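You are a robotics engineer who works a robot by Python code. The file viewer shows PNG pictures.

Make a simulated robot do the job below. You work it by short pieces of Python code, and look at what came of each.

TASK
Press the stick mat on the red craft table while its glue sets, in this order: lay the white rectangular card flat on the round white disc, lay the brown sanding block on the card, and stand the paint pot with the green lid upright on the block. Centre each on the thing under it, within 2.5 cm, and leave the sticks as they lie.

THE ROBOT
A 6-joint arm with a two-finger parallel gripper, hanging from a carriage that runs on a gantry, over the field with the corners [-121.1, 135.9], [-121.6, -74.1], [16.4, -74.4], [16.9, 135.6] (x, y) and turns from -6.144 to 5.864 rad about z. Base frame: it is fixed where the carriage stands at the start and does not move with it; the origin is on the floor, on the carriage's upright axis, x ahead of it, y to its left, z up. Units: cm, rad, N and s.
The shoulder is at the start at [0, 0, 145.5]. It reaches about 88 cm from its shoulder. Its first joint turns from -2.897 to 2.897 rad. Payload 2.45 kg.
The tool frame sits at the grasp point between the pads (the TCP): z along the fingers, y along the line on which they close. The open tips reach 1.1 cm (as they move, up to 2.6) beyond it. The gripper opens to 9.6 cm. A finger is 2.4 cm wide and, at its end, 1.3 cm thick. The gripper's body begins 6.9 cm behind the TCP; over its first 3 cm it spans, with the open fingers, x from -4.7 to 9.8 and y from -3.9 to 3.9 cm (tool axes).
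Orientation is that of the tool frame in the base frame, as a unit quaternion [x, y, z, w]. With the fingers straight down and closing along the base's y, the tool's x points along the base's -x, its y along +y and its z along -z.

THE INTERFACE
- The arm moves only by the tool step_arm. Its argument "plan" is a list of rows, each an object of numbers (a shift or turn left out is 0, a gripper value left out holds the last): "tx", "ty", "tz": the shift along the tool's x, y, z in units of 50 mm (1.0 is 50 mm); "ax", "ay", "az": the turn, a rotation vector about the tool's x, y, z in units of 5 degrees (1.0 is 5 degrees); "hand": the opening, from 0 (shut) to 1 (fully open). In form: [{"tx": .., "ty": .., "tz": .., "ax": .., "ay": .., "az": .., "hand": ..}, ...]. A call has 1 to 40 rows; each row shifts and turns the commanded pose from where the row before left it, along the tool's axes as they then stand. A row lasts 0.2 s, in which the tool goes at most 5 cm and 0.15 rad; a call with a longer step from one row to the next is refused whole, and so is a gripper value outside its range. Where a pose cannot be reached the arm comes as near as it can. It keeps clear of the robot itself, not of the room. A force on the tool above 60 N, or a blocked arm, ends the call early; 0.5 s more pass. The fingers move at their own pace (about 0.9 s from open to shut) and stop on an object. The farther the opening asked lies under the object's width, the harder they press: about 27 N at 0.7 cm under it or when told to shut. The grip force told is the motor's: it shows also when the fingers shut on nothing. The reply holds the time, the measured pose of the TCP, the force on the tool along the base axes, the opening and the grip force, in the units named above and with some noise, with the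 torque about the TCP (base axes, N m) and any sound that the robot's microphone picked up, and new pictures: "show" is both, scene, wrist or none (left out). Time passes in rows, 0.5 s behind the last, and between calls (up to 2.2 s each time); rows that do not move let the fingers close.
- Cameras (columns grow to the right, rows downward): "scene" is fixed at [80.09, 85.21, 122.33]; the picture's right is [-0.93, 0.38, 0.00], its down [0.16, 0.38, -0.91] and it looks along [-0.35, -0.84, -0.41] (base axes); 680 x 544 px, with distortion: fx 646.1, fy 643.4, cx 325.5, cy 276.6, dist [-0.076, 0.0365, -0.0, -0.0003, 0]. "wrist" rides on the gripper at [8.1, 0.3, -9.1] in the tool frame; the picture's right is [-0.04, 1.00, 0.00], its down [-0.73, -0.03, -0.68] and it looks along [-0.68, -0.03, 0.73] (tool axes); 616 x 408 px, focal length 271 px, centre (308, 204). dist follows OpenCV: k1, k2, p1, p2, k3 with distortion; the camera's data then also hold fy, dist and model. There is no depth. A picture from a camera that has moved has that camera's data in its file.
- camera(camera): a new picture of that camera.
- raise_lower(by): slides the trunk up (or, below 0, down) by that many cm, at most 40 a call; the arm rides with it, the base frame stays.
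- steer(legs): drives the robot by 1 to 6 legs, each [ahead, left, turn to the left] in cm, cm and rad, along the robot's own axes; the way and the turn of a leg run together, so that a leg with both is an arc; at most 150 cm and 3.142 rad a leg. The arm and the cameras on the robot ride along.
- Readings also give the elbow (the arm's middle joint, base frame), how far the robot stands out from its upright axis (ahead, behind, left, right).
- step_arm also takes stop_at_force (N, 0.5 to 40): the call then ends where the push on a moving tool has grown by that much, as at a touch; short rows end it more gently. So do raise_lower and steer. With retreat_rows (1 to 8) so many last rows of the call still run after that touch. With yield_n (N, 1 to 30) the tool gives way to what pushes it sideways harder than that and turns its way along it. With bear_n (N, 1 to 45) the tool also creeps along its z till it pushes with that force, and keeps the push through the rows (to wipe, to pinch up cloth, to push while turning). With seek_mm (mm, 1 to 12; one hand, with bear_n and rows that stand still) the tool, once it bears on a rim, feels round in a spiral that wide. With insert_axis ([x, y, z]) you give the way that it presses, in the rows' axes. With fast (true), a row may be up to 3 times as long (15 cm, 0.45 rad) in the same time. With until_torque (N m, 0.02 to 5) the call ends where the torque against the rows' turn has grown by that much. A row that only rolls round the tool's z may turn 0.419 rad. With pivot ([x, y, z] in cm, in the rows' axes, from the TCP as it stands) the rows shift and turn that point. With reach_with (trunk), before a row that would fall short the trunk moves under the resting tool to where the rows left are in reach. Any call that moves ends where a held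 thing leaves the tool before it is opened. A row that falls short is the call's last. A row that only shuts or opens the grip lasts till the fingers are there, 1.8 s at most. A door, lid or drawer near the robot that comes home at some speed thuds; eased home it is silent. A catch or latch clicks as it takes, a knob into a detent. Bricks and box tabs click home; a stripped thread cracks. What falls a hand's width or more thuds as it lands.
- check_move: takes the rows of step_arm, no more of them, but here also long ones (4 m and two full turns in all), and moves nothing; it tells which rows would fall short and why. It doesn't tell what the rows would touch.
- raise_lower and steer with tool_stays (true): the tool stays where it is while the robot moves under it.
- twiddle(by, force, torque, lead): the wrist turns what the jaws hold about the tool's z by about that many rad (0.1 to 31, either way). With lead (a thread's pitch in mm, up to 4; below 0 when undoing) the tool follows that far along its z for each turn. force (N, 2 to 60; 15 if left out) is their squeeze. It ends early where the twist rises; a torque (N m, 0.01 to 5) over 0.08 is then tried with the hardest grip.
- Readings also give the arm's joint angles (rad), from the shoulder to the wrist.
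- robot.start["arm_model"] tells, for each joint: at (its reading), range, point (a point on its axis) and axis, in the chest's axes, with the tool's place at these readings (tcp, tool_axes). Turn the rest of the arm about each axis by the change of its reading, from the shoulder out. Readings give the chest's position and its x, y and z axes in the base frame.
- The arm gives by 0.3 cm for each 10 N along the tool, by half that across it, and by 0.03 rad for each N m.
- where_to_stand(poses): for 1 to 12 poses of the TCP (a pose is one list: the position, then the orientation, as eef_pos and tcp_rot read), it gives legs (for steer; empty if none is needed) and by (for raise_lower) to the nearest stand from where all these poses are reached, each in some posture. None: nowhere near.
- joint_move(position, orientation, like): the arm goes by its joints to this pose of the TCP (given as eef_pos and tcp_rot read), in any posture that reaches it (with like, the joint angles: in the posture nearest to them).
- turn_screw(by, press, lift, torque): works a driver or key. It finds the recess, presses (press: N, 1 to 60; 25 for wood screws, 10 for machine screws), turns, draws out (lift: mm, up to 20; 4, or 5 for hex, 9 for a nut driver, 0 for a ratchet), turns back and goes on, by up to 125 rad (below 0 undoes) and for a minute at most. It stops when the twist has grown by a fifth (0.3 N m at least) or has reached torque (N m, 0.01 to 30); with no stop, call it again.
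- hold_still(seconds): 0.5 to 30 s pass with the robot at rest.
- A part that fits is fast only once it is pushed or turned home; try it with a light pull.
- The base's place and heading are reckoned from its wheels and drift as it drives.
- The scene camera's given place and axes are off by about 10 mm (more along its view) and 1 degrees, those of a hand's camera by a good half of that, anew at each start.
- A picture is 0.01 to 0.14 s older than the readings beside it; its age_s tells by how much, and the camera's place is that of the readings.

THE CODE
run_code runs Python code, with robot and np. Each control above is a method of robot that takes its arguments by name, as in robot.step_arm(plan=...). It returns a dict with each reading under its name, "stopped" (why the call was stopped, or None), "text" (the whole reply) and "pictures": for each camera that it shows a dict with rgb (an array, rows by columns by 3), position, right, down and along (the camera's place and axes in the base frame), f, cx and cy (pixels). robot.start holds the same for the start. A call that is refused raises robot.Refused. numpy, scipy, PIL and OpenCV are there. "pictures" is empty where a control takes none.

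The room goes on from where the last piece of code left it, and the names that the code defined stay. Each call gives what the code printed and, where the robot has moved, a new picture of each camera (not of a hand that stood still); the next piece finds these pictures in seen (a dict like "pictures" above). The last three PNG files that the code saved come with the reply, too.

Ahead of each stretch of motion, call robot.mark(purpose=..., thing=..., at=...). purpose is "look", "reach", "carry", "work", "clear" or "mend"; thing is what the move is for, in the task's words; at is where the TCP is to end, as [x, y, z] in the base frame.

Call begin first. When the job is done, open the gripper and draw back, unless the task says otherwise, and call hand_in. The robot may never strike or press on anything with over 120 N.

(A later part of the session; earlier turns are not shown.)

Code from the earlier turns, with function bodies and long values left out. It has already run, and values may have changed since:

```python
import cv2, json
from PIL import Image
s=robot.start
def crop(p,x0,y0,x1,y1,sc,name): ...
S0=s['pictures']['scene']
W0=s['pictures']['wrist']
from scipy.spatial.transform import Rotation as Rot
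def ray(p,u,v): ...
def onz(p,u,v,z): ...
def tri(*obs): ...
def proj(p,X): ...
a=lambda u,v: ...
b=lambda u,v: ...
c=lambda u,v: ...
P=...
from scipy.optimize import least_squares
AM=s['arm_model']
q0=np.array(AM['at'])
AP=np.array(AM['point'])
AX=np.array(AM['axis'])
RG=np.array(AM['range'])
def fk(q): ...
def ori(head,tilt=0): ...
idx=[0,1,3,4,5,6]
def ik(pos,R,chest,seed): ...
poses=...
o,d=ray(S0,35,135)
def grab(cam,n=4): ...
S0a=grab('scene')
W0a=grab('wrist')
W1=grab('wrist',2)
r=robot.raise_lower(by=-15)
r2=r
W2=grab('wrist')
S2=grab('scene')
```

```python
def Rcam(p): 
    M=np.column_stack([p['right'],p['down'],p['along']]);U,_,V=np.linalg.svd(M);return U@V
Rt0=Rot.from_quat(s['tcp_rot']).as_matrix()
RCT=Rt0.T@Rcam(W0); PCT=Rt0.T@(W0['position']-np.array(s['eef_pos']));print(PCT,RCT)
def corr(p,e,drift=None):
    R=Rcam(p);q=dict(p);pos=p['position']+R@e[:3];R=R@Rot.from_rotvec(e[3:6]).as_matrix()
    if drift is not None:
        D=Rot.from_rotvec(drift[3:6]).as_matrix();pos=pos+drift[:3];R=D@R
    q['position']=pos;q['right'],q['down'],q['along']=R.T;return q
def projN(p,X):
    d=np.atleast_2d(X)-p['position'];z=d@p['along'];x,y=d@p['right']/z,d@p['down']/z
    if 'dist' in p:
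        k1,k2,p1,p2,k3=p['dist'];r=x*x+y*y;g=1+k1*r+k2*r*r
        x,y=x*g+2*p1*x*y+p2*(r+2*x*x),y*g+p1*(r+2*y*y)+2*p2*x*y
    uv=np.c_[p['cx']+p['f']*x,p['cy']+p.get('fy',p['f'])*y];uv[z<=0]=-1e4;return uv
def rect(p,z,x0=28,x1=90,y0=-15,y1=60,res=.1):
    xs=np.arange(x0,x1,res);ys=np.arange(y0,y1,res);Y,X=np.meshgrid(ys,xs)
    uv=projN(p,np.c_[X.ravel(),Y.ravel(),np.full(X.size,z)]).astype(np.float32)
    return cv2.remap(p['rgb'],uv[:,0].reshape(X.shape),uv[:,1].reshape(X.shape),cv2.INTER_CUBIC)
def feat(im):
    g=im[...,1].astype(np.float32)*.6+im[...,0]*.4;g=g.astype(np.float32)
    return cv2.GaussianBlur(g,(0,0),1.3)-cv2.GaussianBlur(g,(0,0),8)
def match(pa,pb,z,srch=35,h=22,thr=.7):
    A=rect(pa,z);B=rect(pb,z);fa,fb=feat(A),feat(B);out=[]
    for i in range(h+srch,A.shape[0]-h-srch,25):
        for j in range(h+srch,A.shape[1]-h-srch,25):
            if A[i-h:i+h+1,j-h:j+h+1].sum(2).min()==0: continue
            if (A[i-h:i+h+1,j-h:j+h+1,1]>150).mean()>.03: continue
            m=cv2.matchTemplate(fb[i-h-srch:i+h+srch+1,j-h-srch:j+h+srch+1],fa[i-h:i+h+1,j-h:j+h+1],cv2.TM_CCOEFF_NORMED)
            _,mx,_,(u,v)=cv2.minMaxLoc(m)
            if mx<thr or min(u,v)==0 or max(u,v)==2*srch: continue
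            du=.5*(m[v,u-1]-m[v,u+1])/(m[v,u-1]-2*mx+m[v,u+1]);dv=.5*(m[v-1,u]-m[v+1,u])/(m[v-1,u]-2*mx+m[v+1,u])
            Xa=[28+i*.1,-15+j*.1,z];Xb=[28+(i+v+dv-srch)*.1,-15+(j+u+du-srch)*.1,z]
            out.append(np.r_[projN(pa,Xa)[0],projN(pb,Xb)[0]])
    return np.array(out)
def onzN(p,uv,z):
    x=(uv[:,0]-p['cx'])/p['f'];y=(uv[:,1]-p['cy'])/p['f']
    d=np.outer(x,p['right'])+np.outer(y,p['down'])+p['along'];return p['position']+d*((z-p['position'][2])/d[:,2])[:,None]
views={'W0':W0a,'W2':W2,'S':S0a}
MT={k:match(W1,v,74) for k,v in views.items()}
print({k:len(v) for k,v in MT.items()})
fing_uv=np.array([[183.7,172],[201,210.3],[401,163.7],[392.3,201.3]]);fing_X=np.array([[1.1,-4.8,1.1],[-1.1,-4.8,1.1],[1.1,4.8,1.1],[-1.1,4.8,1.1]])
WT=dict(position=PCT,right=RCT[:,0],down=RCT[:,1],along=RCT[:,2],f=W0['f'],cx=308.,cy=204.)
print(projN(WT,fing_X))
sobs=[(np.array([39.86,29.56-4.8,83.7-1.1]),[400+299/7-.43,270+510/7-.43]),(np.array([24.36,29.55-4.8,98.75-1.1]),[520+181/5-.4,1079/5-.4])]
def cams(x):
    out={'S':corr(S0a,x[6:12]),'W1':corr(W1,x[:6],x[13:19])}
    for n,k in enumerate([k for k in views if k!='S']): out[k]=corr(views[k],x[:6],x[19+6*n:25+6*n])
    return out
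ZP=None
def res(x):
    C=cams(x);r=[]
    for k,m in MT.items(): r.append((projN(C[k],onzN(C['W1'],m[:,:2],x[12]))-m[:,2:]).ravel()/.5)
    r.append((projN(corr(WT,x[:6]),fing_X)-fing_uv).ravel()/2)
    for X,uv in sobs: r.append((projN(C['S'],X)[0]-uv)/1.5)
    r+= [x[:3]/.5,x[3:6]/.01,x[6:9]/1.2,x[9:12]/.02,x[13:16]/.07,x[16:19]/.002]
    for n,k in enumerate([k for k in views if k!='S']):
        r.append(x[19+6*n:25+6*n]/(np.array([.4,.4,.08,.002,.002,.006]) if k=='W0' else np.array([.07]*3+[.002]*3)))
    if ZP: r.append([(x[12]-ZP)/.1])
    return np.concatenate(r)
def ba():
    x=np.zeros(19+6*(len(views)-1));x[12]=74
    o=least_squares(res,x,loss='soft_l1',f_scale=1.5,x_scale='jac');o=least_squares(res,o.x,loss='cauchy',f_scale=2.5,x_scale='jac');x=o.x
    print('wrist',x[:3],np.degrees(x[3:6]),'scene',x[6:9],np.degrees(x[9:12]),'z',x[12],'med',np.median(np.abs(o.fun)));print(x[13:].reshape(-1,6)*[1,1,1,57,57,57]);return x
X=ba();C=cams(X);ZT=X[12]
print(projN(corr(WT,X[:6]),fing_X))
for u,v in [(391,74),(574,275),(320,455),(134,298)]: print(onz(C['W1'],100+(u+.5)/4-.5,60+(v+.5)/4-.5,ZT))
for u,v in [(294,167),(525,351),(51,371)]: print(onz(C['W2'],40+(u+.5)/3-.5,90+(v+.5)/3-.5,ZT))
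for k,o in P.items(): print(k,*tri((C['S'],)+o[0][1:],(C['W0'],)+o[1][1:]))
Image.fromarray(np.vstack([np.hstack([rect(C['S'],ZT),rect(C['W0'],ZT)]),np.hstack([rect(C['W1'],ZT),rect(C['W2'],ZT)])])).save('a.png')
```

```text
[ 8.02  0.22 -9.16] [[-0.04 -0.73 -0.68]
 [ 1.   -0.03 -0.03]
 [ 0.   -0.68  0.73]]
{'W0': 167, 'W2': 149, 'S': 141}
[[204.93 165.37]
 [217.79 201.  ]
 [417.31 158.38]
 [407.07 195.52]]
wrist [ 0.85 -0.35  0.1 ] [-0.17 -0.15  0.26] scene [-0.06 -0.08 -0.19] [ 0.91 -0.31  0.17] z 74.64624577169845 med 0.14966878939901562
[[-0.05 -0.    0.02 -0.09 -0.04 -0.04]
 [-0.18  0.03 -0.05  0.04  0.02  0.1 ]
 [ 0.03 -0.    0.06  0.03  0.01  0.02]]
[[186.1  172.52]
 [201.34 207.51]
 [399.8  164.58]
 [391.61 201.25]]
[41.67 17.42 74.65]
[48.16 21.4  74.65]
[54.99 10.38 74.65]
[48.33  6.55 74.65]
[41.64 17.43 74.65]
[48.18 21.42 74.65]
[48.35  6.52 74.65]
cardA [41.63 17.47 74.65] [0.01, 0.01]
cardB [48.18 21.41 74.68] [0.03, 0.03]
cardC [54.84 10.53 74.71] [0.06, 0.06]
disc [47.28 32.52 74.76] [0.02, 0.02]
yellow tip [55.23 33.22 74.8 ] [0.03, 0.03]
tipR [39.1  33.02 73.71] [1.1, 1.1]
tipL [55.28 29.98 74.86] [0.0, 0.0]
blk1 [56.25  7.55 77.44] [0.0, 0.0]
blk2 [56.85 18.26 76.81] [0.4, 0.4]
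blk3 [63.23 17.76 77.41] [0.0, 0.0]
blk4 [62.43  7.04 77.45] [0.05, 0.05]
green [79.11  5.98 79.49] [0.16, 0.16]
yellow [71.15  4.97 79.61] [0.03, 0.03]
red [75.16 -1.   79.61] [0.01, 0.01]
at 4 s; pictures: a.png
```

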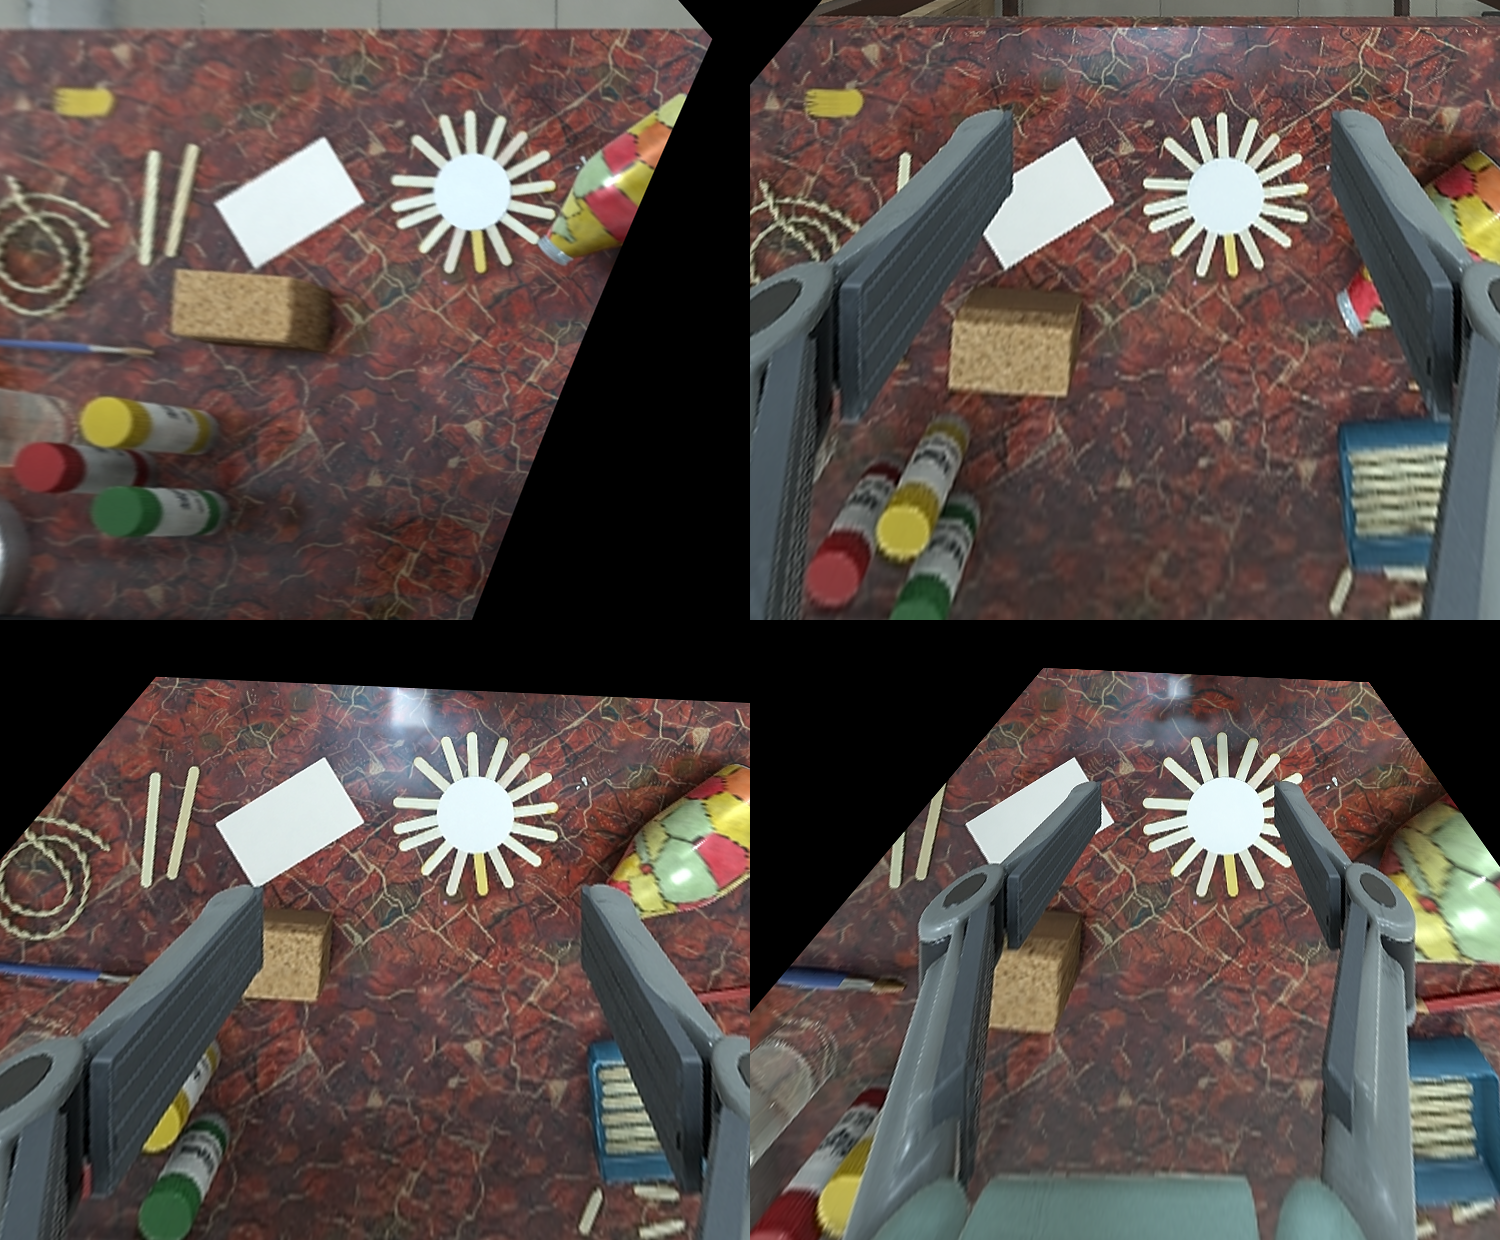

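```python
from scipy.interpolate import PchipInterpolator
from scipy.spatial.transform import Slerp
PCT=np.array([8.1,0.25,-9.1])
def pose(r): return np.array(r['eef_pos'],float),Rot.from_quat(r['tcp_rot']).as_matrix()
def rows_of(p0,R0,ps,Rs,hs=None):
    rows=[];p,R=p0,R0
    for i,(pn,Rn) in enumerate(zip(ps,Rs)):
        t=R.T@(pn-p)/5;a=np.degrees(Rot.from_matrix(R.T@Rn).as_rotvec())/5
        row=dict(zip(('tx','ty','tz','ax','ay','az'),map(float,np.r_[t,a])))
        if hs is not None and hs[i] is not None: row['hand']=float(hs[i])
        rows.append(row);p,R=pn,Rn
    return rows
def path(p0,R0,wps,R1,hand=None,hand_at=0.,v=3.5,w=.135,rot=(0,1),nmin=3):
    pts=np.vstack([p0]+[np.array(q,float) for q in wps]);L=np.r_[0,np.cumsum(np.linalg.norm(np.diff(pts,axis=0),axis=1))]
    f=PchipInterpolator(L/L[-1],pts);sl=Slerp([0,1],Rot.from_matrix([R0,R1]))
    for n in range(nmin,41):
        k=np.arange(n)+.5;sp=np.minimum(1,np.minimum(k/2,(n-k)/2.5));u=np.cumsum(sp)/sp.sum();u[-1]=1
        ps=f(u);Rs=sl(np.clip((u-rot[0])/(rot[1]-rot[0]),0,1)).as_matrix()
        rows=rows_of(p0,R0,ps,Rs,[hand if x>=hand_at else None for x in u])
        if max(np.linalg.norm([q['tx'],q['ty'],q['tz']])*5 for q in rows)<=v and max(np.radians(np.linalg.norm([q['ax'],q['ay'],q['az']])*5) for q in rows)<=w: break
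    path.ps,path.Rs=ps,Rs
    return rows
CARD=np.array([48.26,13.97]);DISC=np.array([47.28,32.52])
p,R=pose(r2);p=np.array([39.86,29.56,83.72])
tgt=[*CARD,78.0]
rows=path(p,R,[[47.0,16.3,79.6],tgt],ori(301.4),hand=8.4/9.6,hand_at=.3)
chk=robot.check_move(plan=rows);print(len(rows),chk)
```

```text
18 {'stopped': None, 'text': 'every row is in reach', 'every row is in reach': '', 'pictures': {}}
at 4 s; pictures: scene, wrist
```

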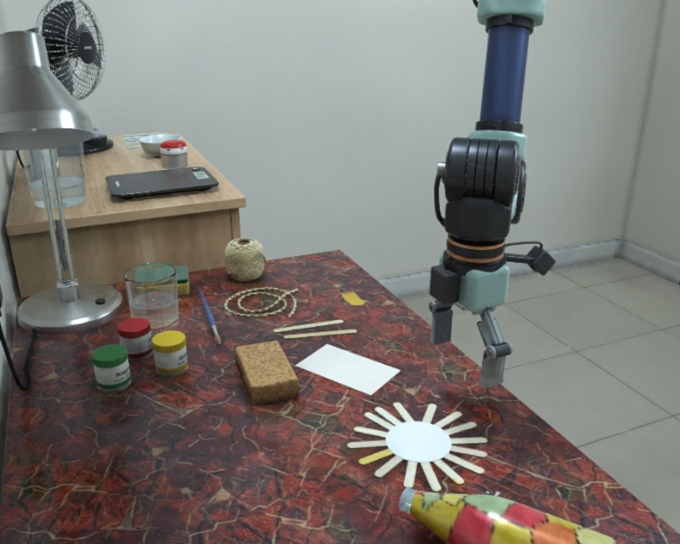

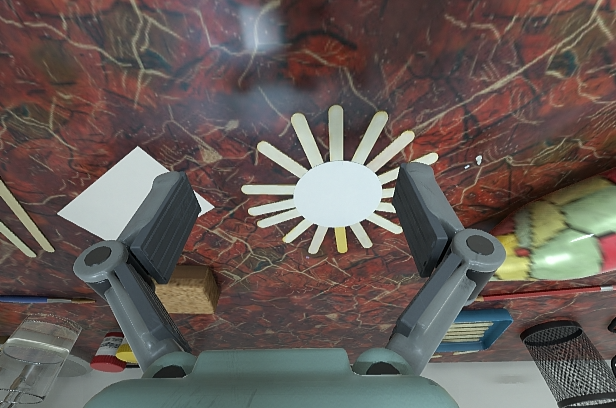

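```python
robot.mark(purpose='reach',thing='white rectangular card',at=tgt)
r=robot.step_arm(plan=rows);print(r['text']);r3=r
W3=grab('wrist');S3=grab('scene')
views['W3']=W3;MT['W3']=match(W1,W3,ZT);print(len(MT['W3']))
X=ba();C=cams(X);ZT=X[12]
crop(W3,0,0,616,408,2,'a.png');crop(S3,270,300,430,410,7,'b.png')
```

```text
t: 7.9
eef_pos: [48.43, 14.08, 77.84]
tcp_rot: [0.872, -0.49, 0.0, 0.0]
ft_force: [-0.3, 0.3, -0.1]
ft_torque: [0.02, 0.01, -0.01]
grip_width: 8.4
gripper_force: 0.0
joint angles: [-0.405, 0.052, 0.0, 1.796, 0.0, -1.847, -1.712]
elbow: [20.7, 2.4, 95.09]
joints allow a turn about the tool's z of: [4.712, -1.222]
trunk travel left (down, up): [-25.9, 34.3]
robot x, y, heading: [15.57, 0.05, -0.001]
stands out: [39.1, 9.4, 19.0, 9.4]
chest position: [15.46, 0.0, 130.55]
chest axes: [[1.0, 0.0, 0.0001], [0.0, 1.0, 0.0], [-0.0001, 0.0, 1.0]]
56
wrist [ 0.82 -0.33  0.2 ] [-0.22  0.05  0.05] scene [ 0.03  0.01 -1.1 ] [ 0.86 -0.66  0.03] z 74.35470671108132 med 0.17767213949178995
[[-0.04  0.01  0.08 -0.12 -0.06  0.  ]
 [-0.31 -0.05 -0.01  0.01  0.01  0.14]
 [ 0.07 -0.01 -0.02  0.02  0.02  0.06]
 [-0.08  2.74  2.41 -5.58  0.91 -1.65]]
at 8 s; pictures: scene, wrist, a.png, b.png
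```

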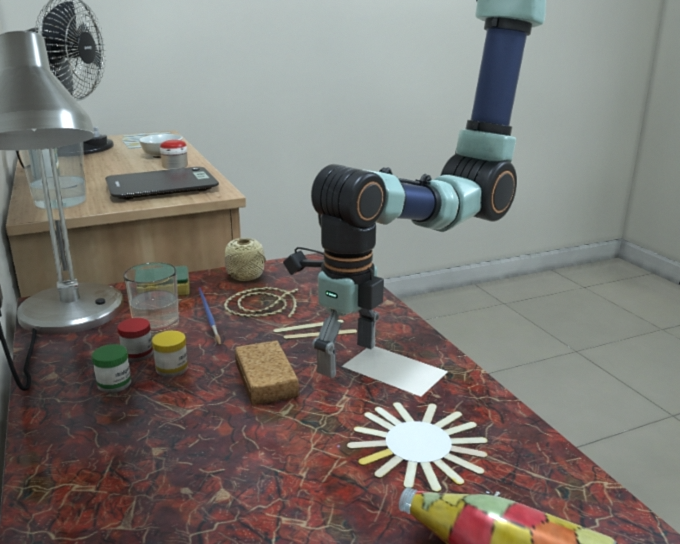

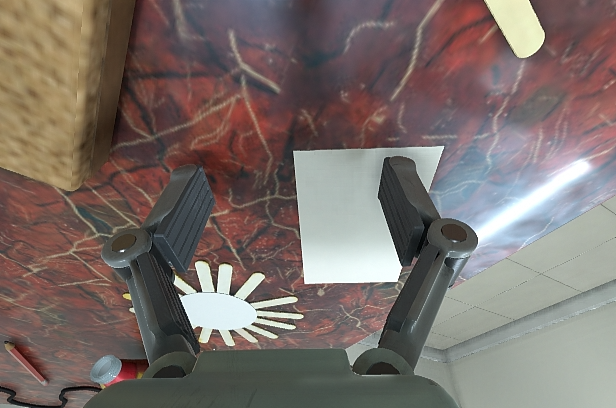

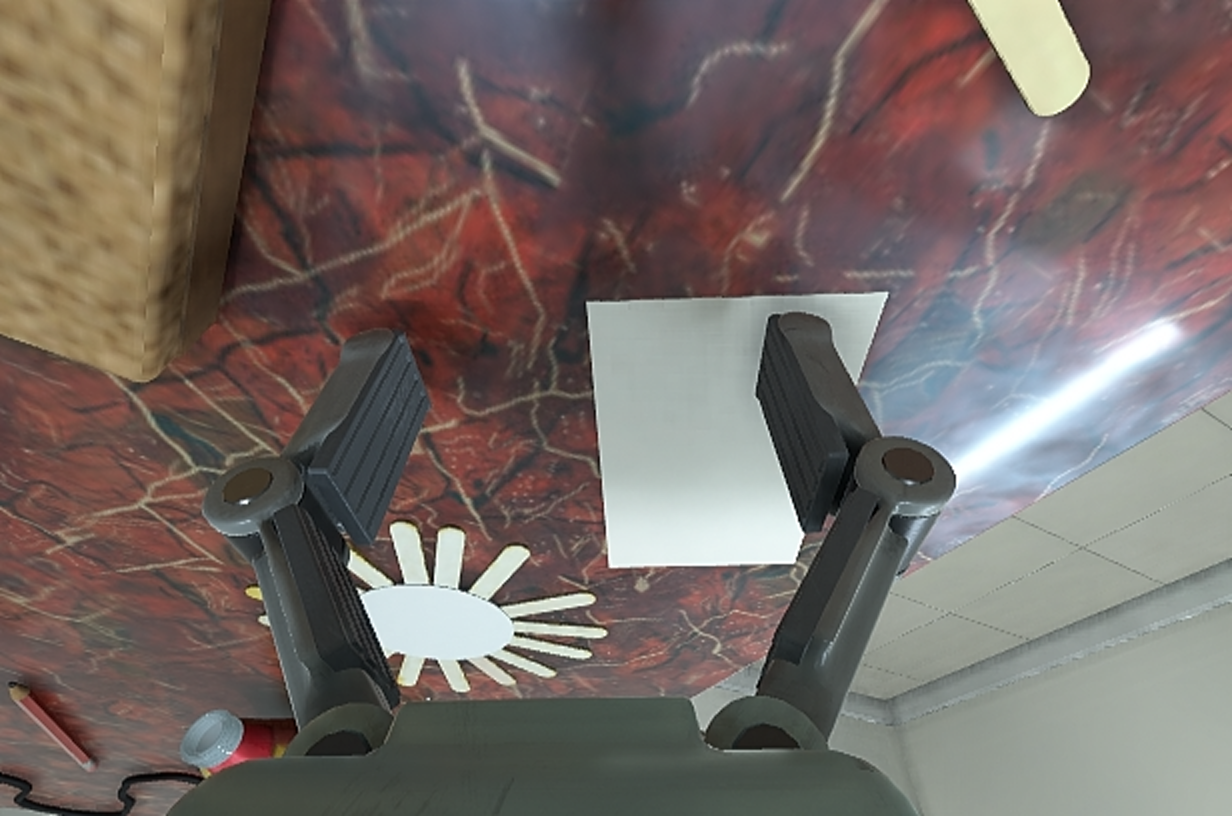

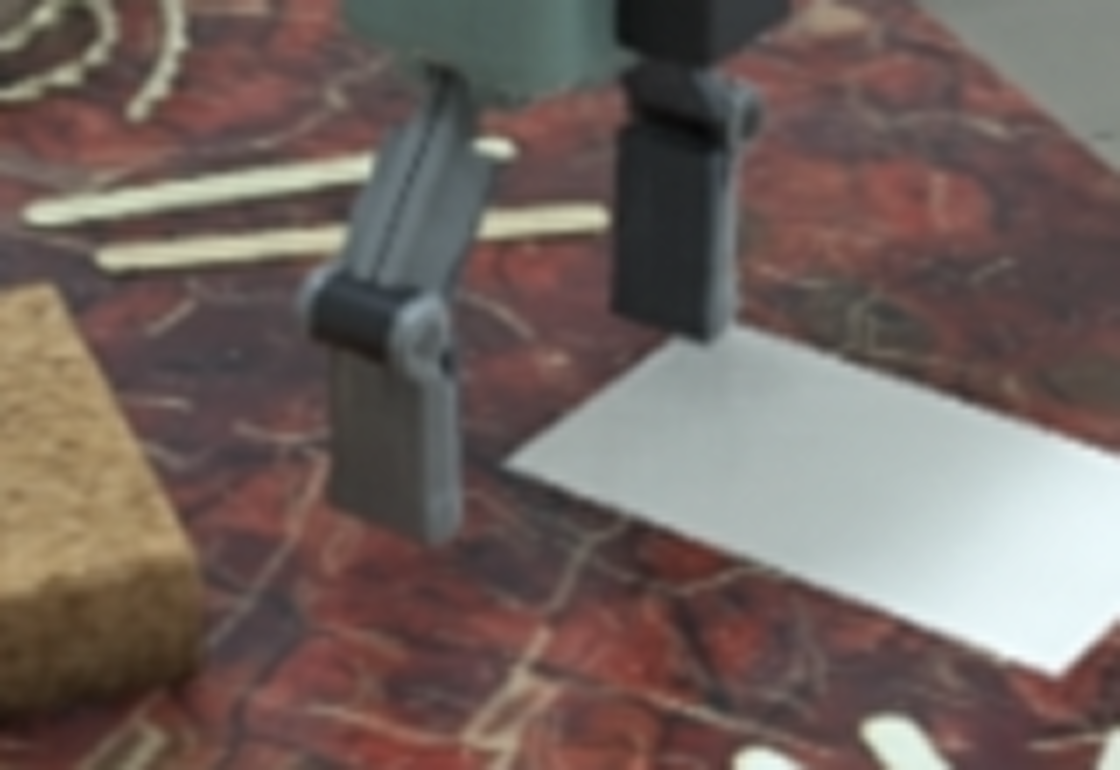

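```python
del views['W3'];m3=MT.pop('W3')
X=ba();C=cams(X);ZT=X[12]
c3=corr(W3,X[:6]);cs3=dict(C['S'],rgb=S3['rgb'])
print((onzN(c3,m3[:,2:],ZT)-onzN(C['W1'],m3[:,:2],ZT))[:,:2].T)
Image.fromarray(np.vstack([np.hstack([rect(C['S'],ZT),rect(cs3,ZT)]),np.hstack([rect(C['W1'],ZT),rect(c3,ZT)])])).save('a.png')
d=np.abs(S3['rgb'].astype(int)-S0a['rgb']).clip(0,80)*3
Image.fromarray(d.astype(np.uint8)).resize((1360,1088)).save('b.png')
```

```text
wrist [ 0.85 -0.35  0.1 ] [-0.17 -0.15  0.26] scene [-0.06 -0.08 -0.19] [ 0.91 -0.31  0.17] z 74.64624577169845 med 0.14966878939901562
[[-0.05 -0.    0.02 -0.09 -0.04 -0.04]
 [-0.18  0.03 -0.05  0.04  0.02  0.1 ]
 [ 0.03 -0.    0.06  0.03  0.01  0.02]]
[[-3.11 -0.17  0.64  1.66 -1.44  2.58 -0.02  0.1   0.1  -3.5  -2.44 -2.07
   2.31  0.05  0.06  0.1   0.05  0.1   0.09  0.07  0.09  2.36 -0.5   2.25
   0.11  0.11  0.14  0.14  0.16  0.17 -2.56 -0.78  2.24  2.62 -3.25 -1.74
  -1.54 -0.84 -0.55  0.24  1.32  1.9   2.02 -3.35 -3.26 -2.86 -2.37 -1.97
   2.12  0.4   1.73  2.55  1.4  -3.2  -2.08 -1.2 ]
 [-4.16 -0.    1.44 -4.59 -2.67 -2.92  0.01  0.23  0.16 -0.25 -1.76 -3.96
  -4.04  0.1   0.06  0.09  0.1   0.13  0.11  0.17  0.16  2.02 -1.8  -2.85
   0.13  0.12  0.15  0.19  0.17  0.2  -1.71  0.53 -3.62 -4.5  -4.34 -2.13
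  -3.28 -0.96 -1.42 -1.33 -2.98 -3.37 -2.42 -1.96 -3.76 -3.62 -2.79 -2.55
  -2.93 -4.91 -3.1  -3.93 -2.7  -4.58  0.09 -3.66]]
at 8 s; pictures: a.png, b.png
```

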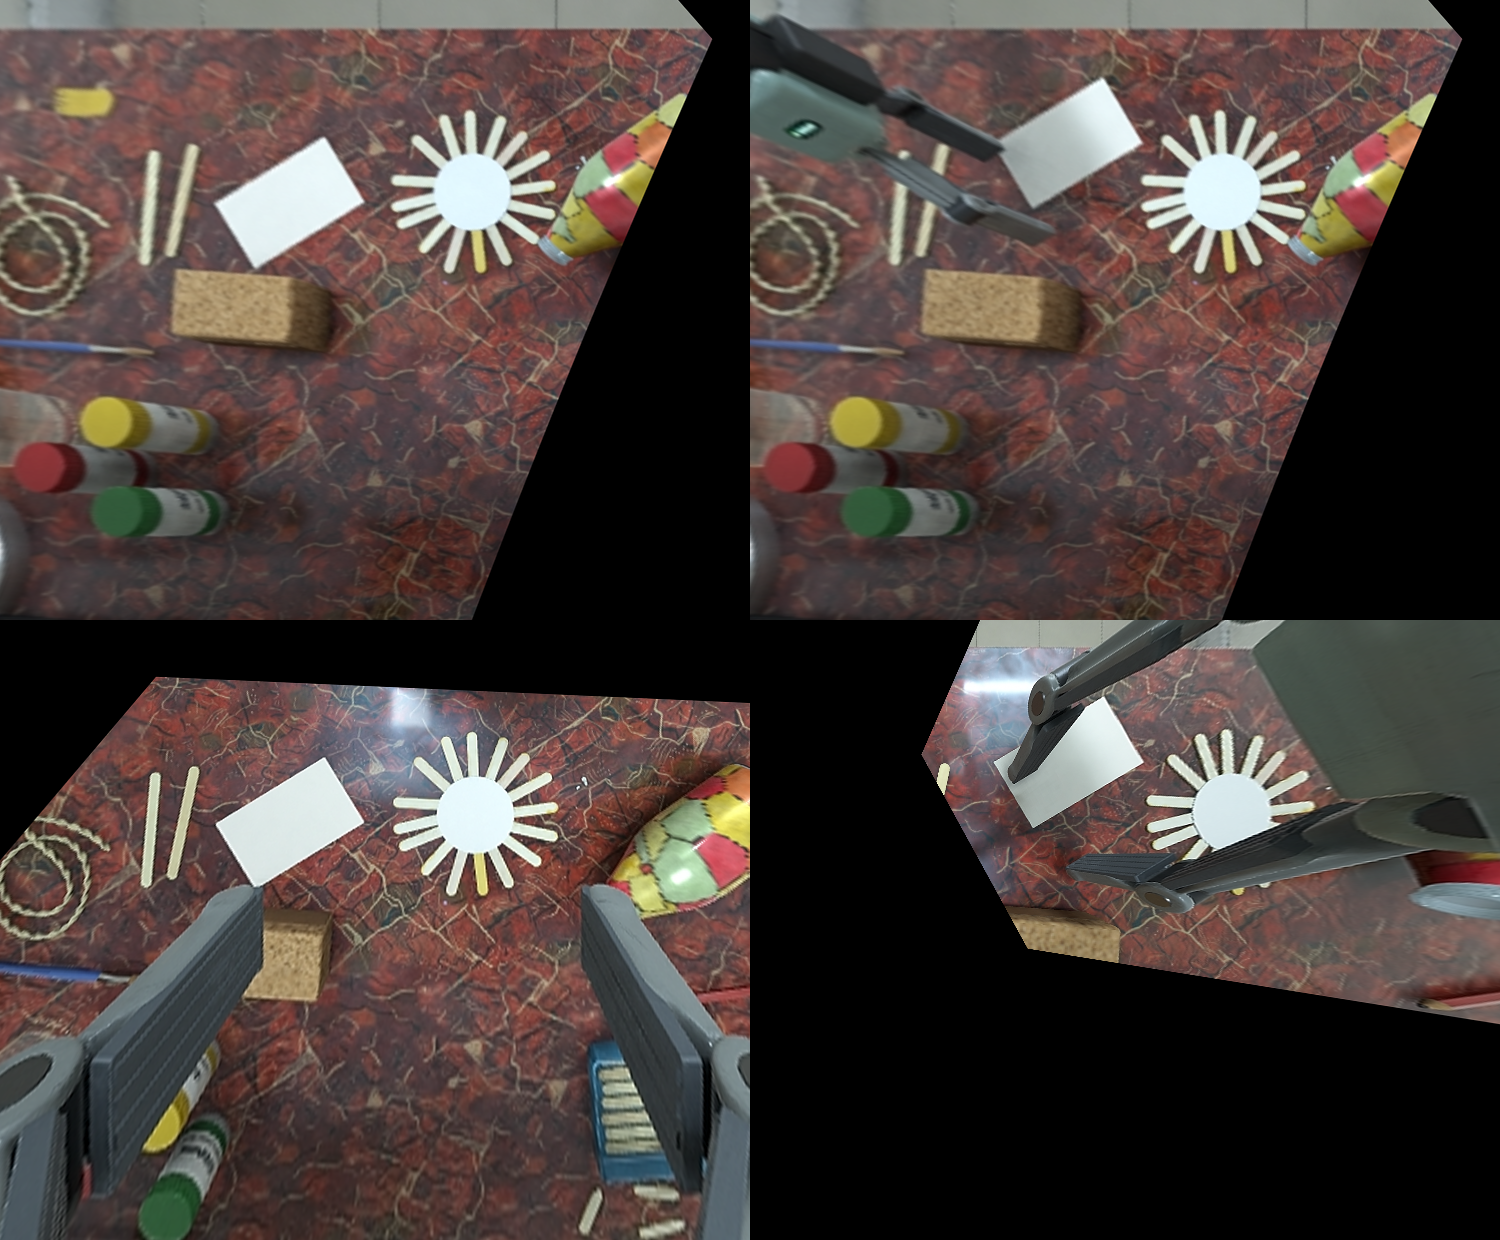

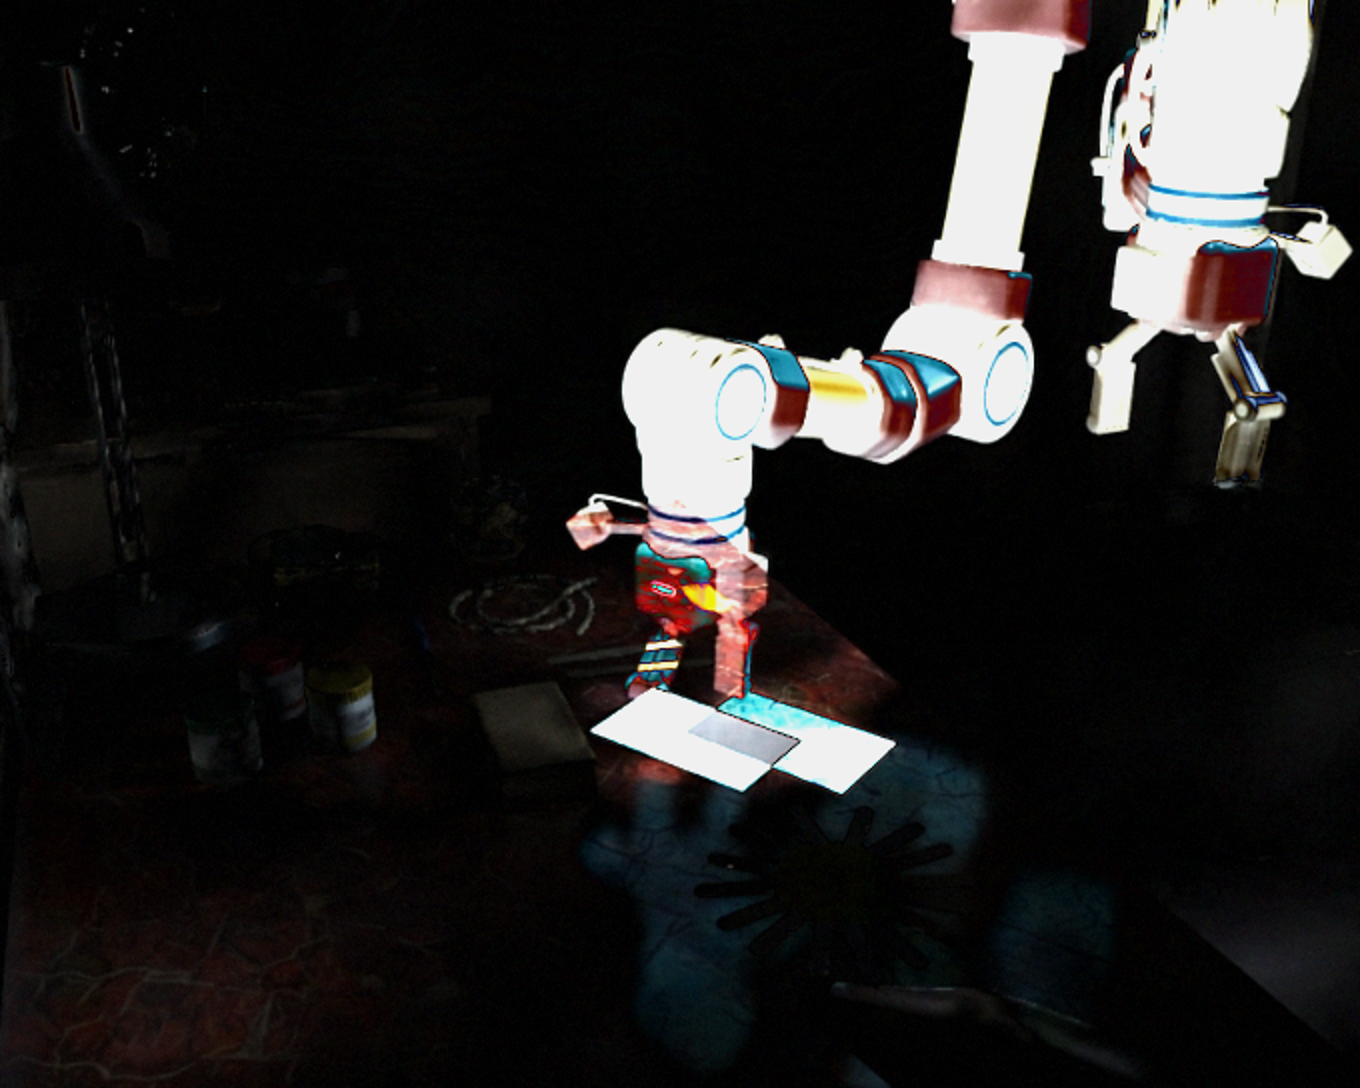

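```python
def addview(name,W,base='W1'):
    global X,C,ZT
    cw=corr(W,X[:6]);m=match(C['W1'],cw,ZT,srch=8,h=16,thr=.6)
    d=(onzN(cw,m[:,2:],ZT)-onzN(C['W1'],m[:,:2],ZT))[:,:2];ok=np.linalg.norm(d-np.median(d,0),axis=1)<.3
    print(ok.sum(),len(ok),np.median(d,0));views[name]=W;MT[name]=m[ok];X=ba();C=cams(X);ZT=X[12]
addview('W3',W3)
cw=[onz(C['W3'],(u+.5)/2-.5,(v+.5)/2-.5,ZT+.04) for u,v in [(586,302),(888,292),(609,567)]]
cs=[onz(C['S'],270+(u+.5)/7-.5,300+(v+.5)/7-.5,ZT+.04) for u,v in [(499,465),(1059,678)]]
print(cw,cs)
print('centre',(cw[1]+cw[2])/2,'w',np.linalg.norm(cw[0]-cw[1]),'l',np.linalg.norm(cw[0]-cw[2]),'ang',np.degrees(np.arctan2(*(cw[0]-cw[2])[1::-1])),np.degrees(np.arctan2(*(cw[0]-cw[1])[1::-1])))
def tcp_of(W):
    R=Rcam(W)@RCT.T;return W['position']-R@PCT,R
print(tcp_of(W3),tcp_of(W2)[0],tcp_of(W1)[0],tcp_of(W0)[0])
wt=corr(WT,X[:6])
for (u,v),y in (((404,335),-4.2),((431,400),-4.2),((770,316),4.2),((755,392),4.2)):
    o,d=ray(wt,(u+.5)/2-.5,(v+.5)/2-.5);print(o+d*(y-o[1])/d[1])
crop(W3,280,135,460,200,7,'a.png')
```

```text
32 32 [0.09 0.12]
wrist [ 0.83 -0.35  0.16] [-0.18 -0.18  0.35] scene [-0.26 -0.08 -0.03] [ 0.92 -0.16  0.21] z 74.67161685515285 med 0.1559112683868875
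[[-0.05 -0.02  0.04 -0.09 -0.02 -0.07]
 [-0.16  0.05 -0.03  0.02  0.03  0.07]
 [ 0.03 -0.01  0.1   0.01  0.02 -0.01]
 [-0.    0.03 -0.06  0.04  0.04  0.04]]
[array([48.79, 13.26, 74.71]), array([42.25,  9.35, 74.71]), array([42.29, 24.17, 74.71])] [array([48.87, 13.28, 74.71]), array([42.3 , 24.31, 74.71])]
centre [42.27 16.76 74.71] w 7.613990927753067 l 12.70489696050267 ang -59.22505479889141 30.829745570829104
(array([48.34, 13.91, 77.96]), array([[ 0.52, -0.85,  0.  ],
       [-0.85, -0.52, -0.  ],
       [ 0.  ,  0.  , -1.  ]])) [39.82 29.54 83.65] [39.85 29.59 98.68] [24.44 29.5  98.78]
[ 1.08 -4.2   1.5 ]
[-1.05 -4.2   1.61]
[1.15 4.2  1.58]
[-1.29  4.2   1.74]
at 8 s; pictures: a.png
```

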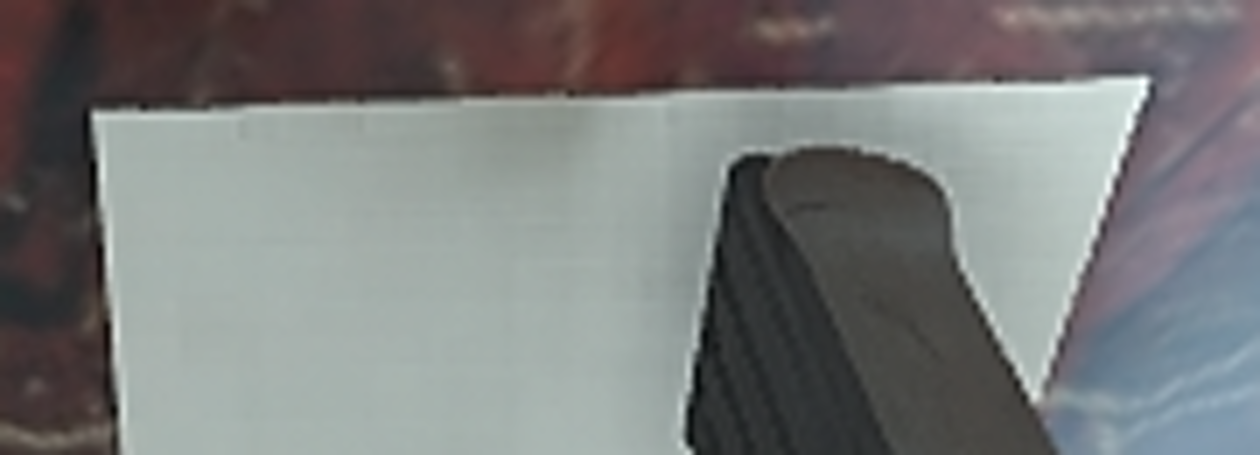

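```python
CARD=np.array([42.28,16.78])
p=np.array([48.33,13.96,77.95]);R=tcp_of(W3)[1]
tgt=[*CARD,76.9]
robot.mark(purpose='reach',thing='white rectangular card',at=tgt)
r=robot.step_arm(plan=path(p,R,[[43.2,16.35,77.5],tgt],ori(301.0),v=2));print(r['text']);r4=r
W4=grab('wrist');S4=grab('scene')
print(tcp_of(W4))
def overlay(W,pts,name,box=(140,70,460,300),sc=4):
    cw=corr(W,X[:6]) if 'dist' not in W else dict(C['S'],rgb=W['rgb'])
    x0,y0,x1,y1=box;im=cv2.resize(W['rgb'][y0:y1,x0:x1],None,fx=sc,fy=sc,interpolation=cv2.INTER_CUBIC)
    for uv in projN(cw,np.array(pts)): cv2.circle(im,tuple(int(round(t)) for t in (uv-[x0,y0]+.5)*sc-.5),3,(0,255,0),-1)
    Image.fromarray(im).save(name)
p,R=tcp_of(W4)
foot=[np.r_[(p+R@[x,y,0])[:2],ZT] for x in (-1.2,1.2) for y in (-4.2,4.2)]+[np.r_[p[:2],ZT]]
overlay(W4,foot,'a.png')
```

```text
t: 9.6
eef_pos: [42.2, 16.86, 76.93]
tcp_rot: [0.871, -0.491, 0.0, 0.001]
ft_force: [0.0, 0.0, -0.7]
ft_torque: [-0.01, 0.0, -0.01]
grip_width: 8.4
gripper_force: 0.0
joint angles: [-0.564, -0.07, 0.0, 1.894, -0.002, -1.824, -1.552]
elbow: [16.43, 0.62, 94.85]
joints allow a turn about the tool's z of: [4.538, -1.396]
trunk travel left (down, up): [-25.9, 34.3]
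robot x, y, heading: [15.57, 0.05, -0.001]
stands out: [32.9, 9.5, 22.0, 9.5]
chest position: [15.45, 0.0, 130.55]
chest axes: [[1.0, 0.0, 0.0], [0.0, 1.0, 0.0], [0.0, 0.0, 1.0]]
(array([42.21, 16.71, 76.85]), array([[ 0.52, -0.86,  0.  ],
       [-0.86, -0.52, -0.  ],
       [ 0.  ,  0.  , -1.  ]]))
at 10 s; pictures: scene, wrist, a.png
```

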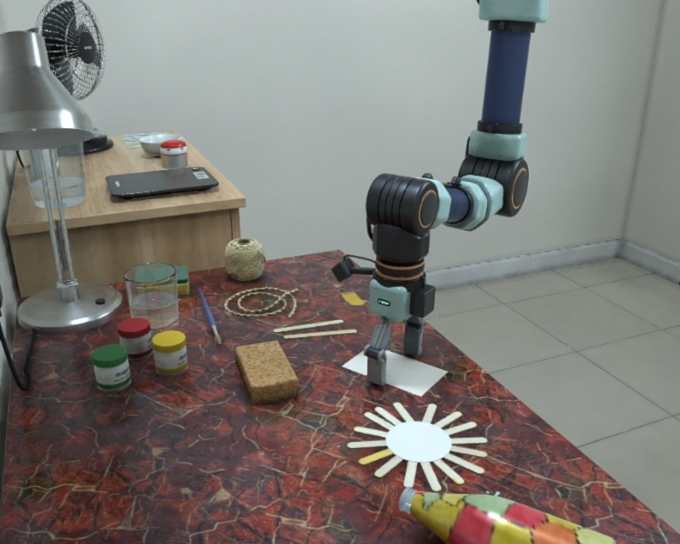

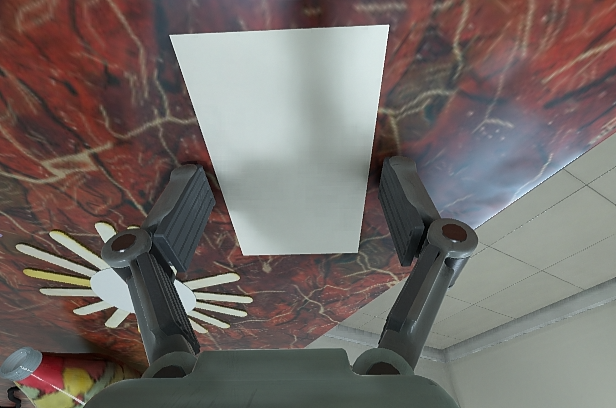

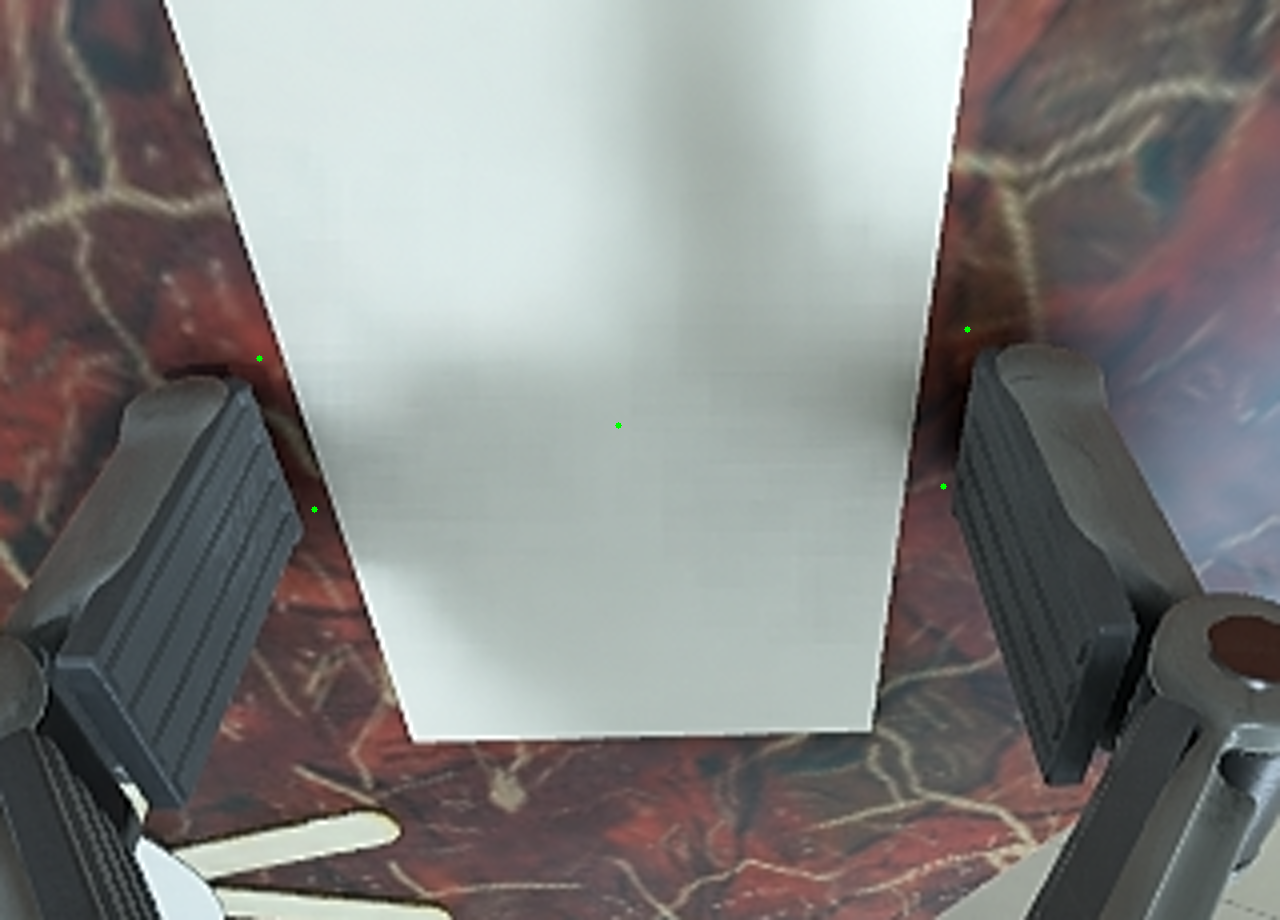

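```python
robot.mark(purpose='reach',thing='white rectangular card',at=[*CARD,76.2])
rows=[{'tz':.04,'ty':-.008}]*2+[{'tz':.016}]*10
r=robot.step_arm(plan=rows,stop_at_force=2.5);print(r['text']);r5=r
W5=grab('wrist');print(tcp_of(W5)[0])
crop(W5,140,70,460,300,4,'a.png')
```

```text
t: 10.8
eef_pos: [42.42, 16.88, 76.51]
tcp_rot: [0.871, -0.491, 0.0, 0.001]
ft_force: [0.9, 0.0, 1.0]
ft_torque: [0.01, 0.0, -0.02]
grip_width: 8.4
gripper_force: 0.3
joint angles: [-0.562, -0.068, 0.0, 1.883, -0.002, -1.815, -1.553]
elbow: [16.44, 0.47, 94.95]
joints allow a turn about the tool's z of: [4.538, -1.396]
trunk travel left (down, up): [-25.9, 34.3]
robot x, y, heading: [15.57, 0.05, -0.001]
stands out: [33.0, 9.5, 22.0, 9.5]
chest position: [15.45, 0.0, 130.55]
chest axes: [[1.0, 0.0, 0.0], [0.0, 1.0, 0.0], [0.0, 0.0, 1.0]]
stopped in row 4: the force on the tool changed by as much as was asked; the commanded pose now lies on the row's line, as far along as the tool got
[42.28 16.78 76.54]
at 11 s; pictures: scene, wrist, a.png
```

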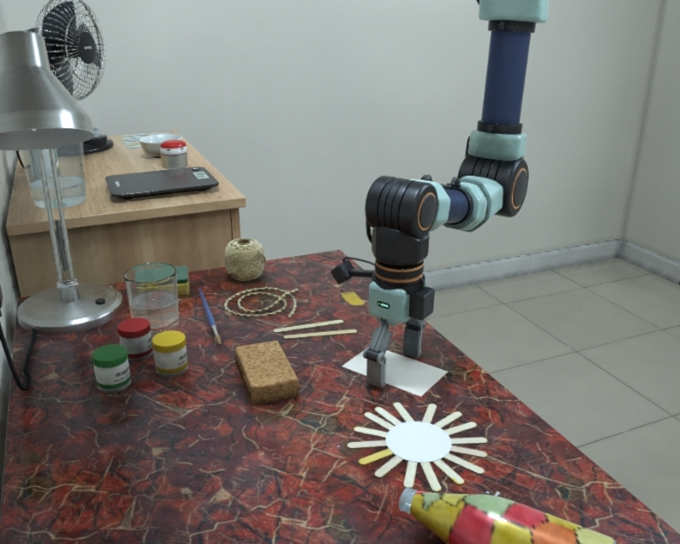

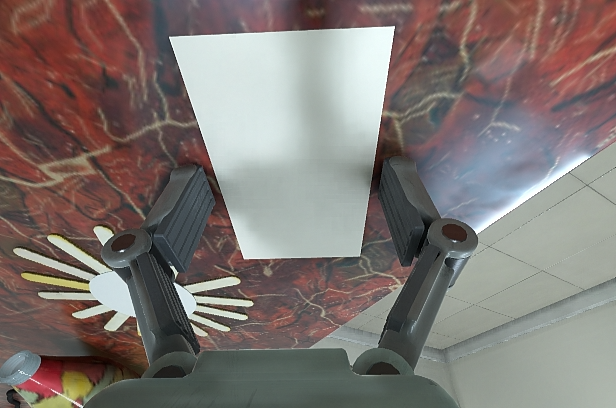

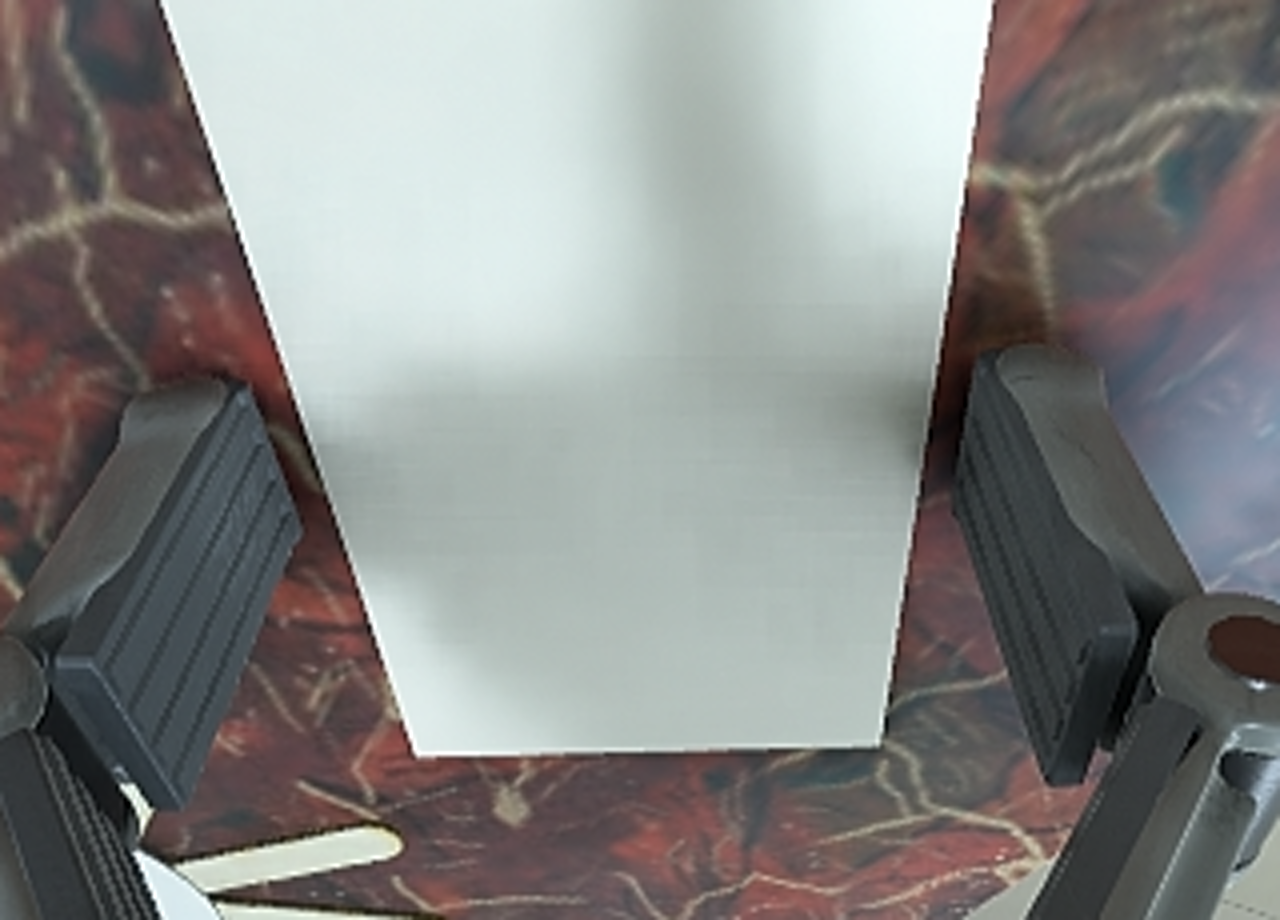

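```python
robot.mark(purpose='reach',thing='white rectangular card',at=[*CARD,76.7])
r=robot.step_arm(plan=[{'hand':8.0/9.6},{'hand':7.6/9.6,'tz':-.01},{'hand':7.15/9.6,'tz':-.01},{}]);print(r['text']);r6=r
W6=grab('wrist');S6=grab('scene');print(tcp_of(W6)[0])
crop(W6,140,10,460,300,4,'a.png');crop(S6,320,310,470,410,7,'b.png')
```

```text
t: 12.9
eef_pos: [42.28, 16.89, 77.09]
tcp_rot: [0.871, -0.491, 0.0, 0.0]
ft_force: [-0.1, -0.2, 1.9]
ft_torque: [0.01, 0.02, 0.01]
grip_width: 6.96
gripper_force: 0.0
joint angles: [-0.564, -0.065, 0.0, 1.895, 0.0, -1.831, -1.552]
elbow: [16.76, 0.66, 95.05]
joints allow a turn about the tool's z of: [4.538, -1.396]
trunk travel left (down, up): [-25.9, 34.3]
robot x, y, heading: [15.58, 0.05, -0.001]
stands out: [33.0, 9.5, 22.1, 9.5]
chest position: [15.46, 0.0, 130.54]
chest axes: [[1.0, 0.0, 0.0], [0.0, 1.0, 0.0], [0.0, 0.0, 1.0]]
stopped in row 4: the held thing left the tool; the commanded pose is now the measured one
[42.22 16.8  77.05]
at 13 s; pictures: scene, wrist, a.png, b.png
```

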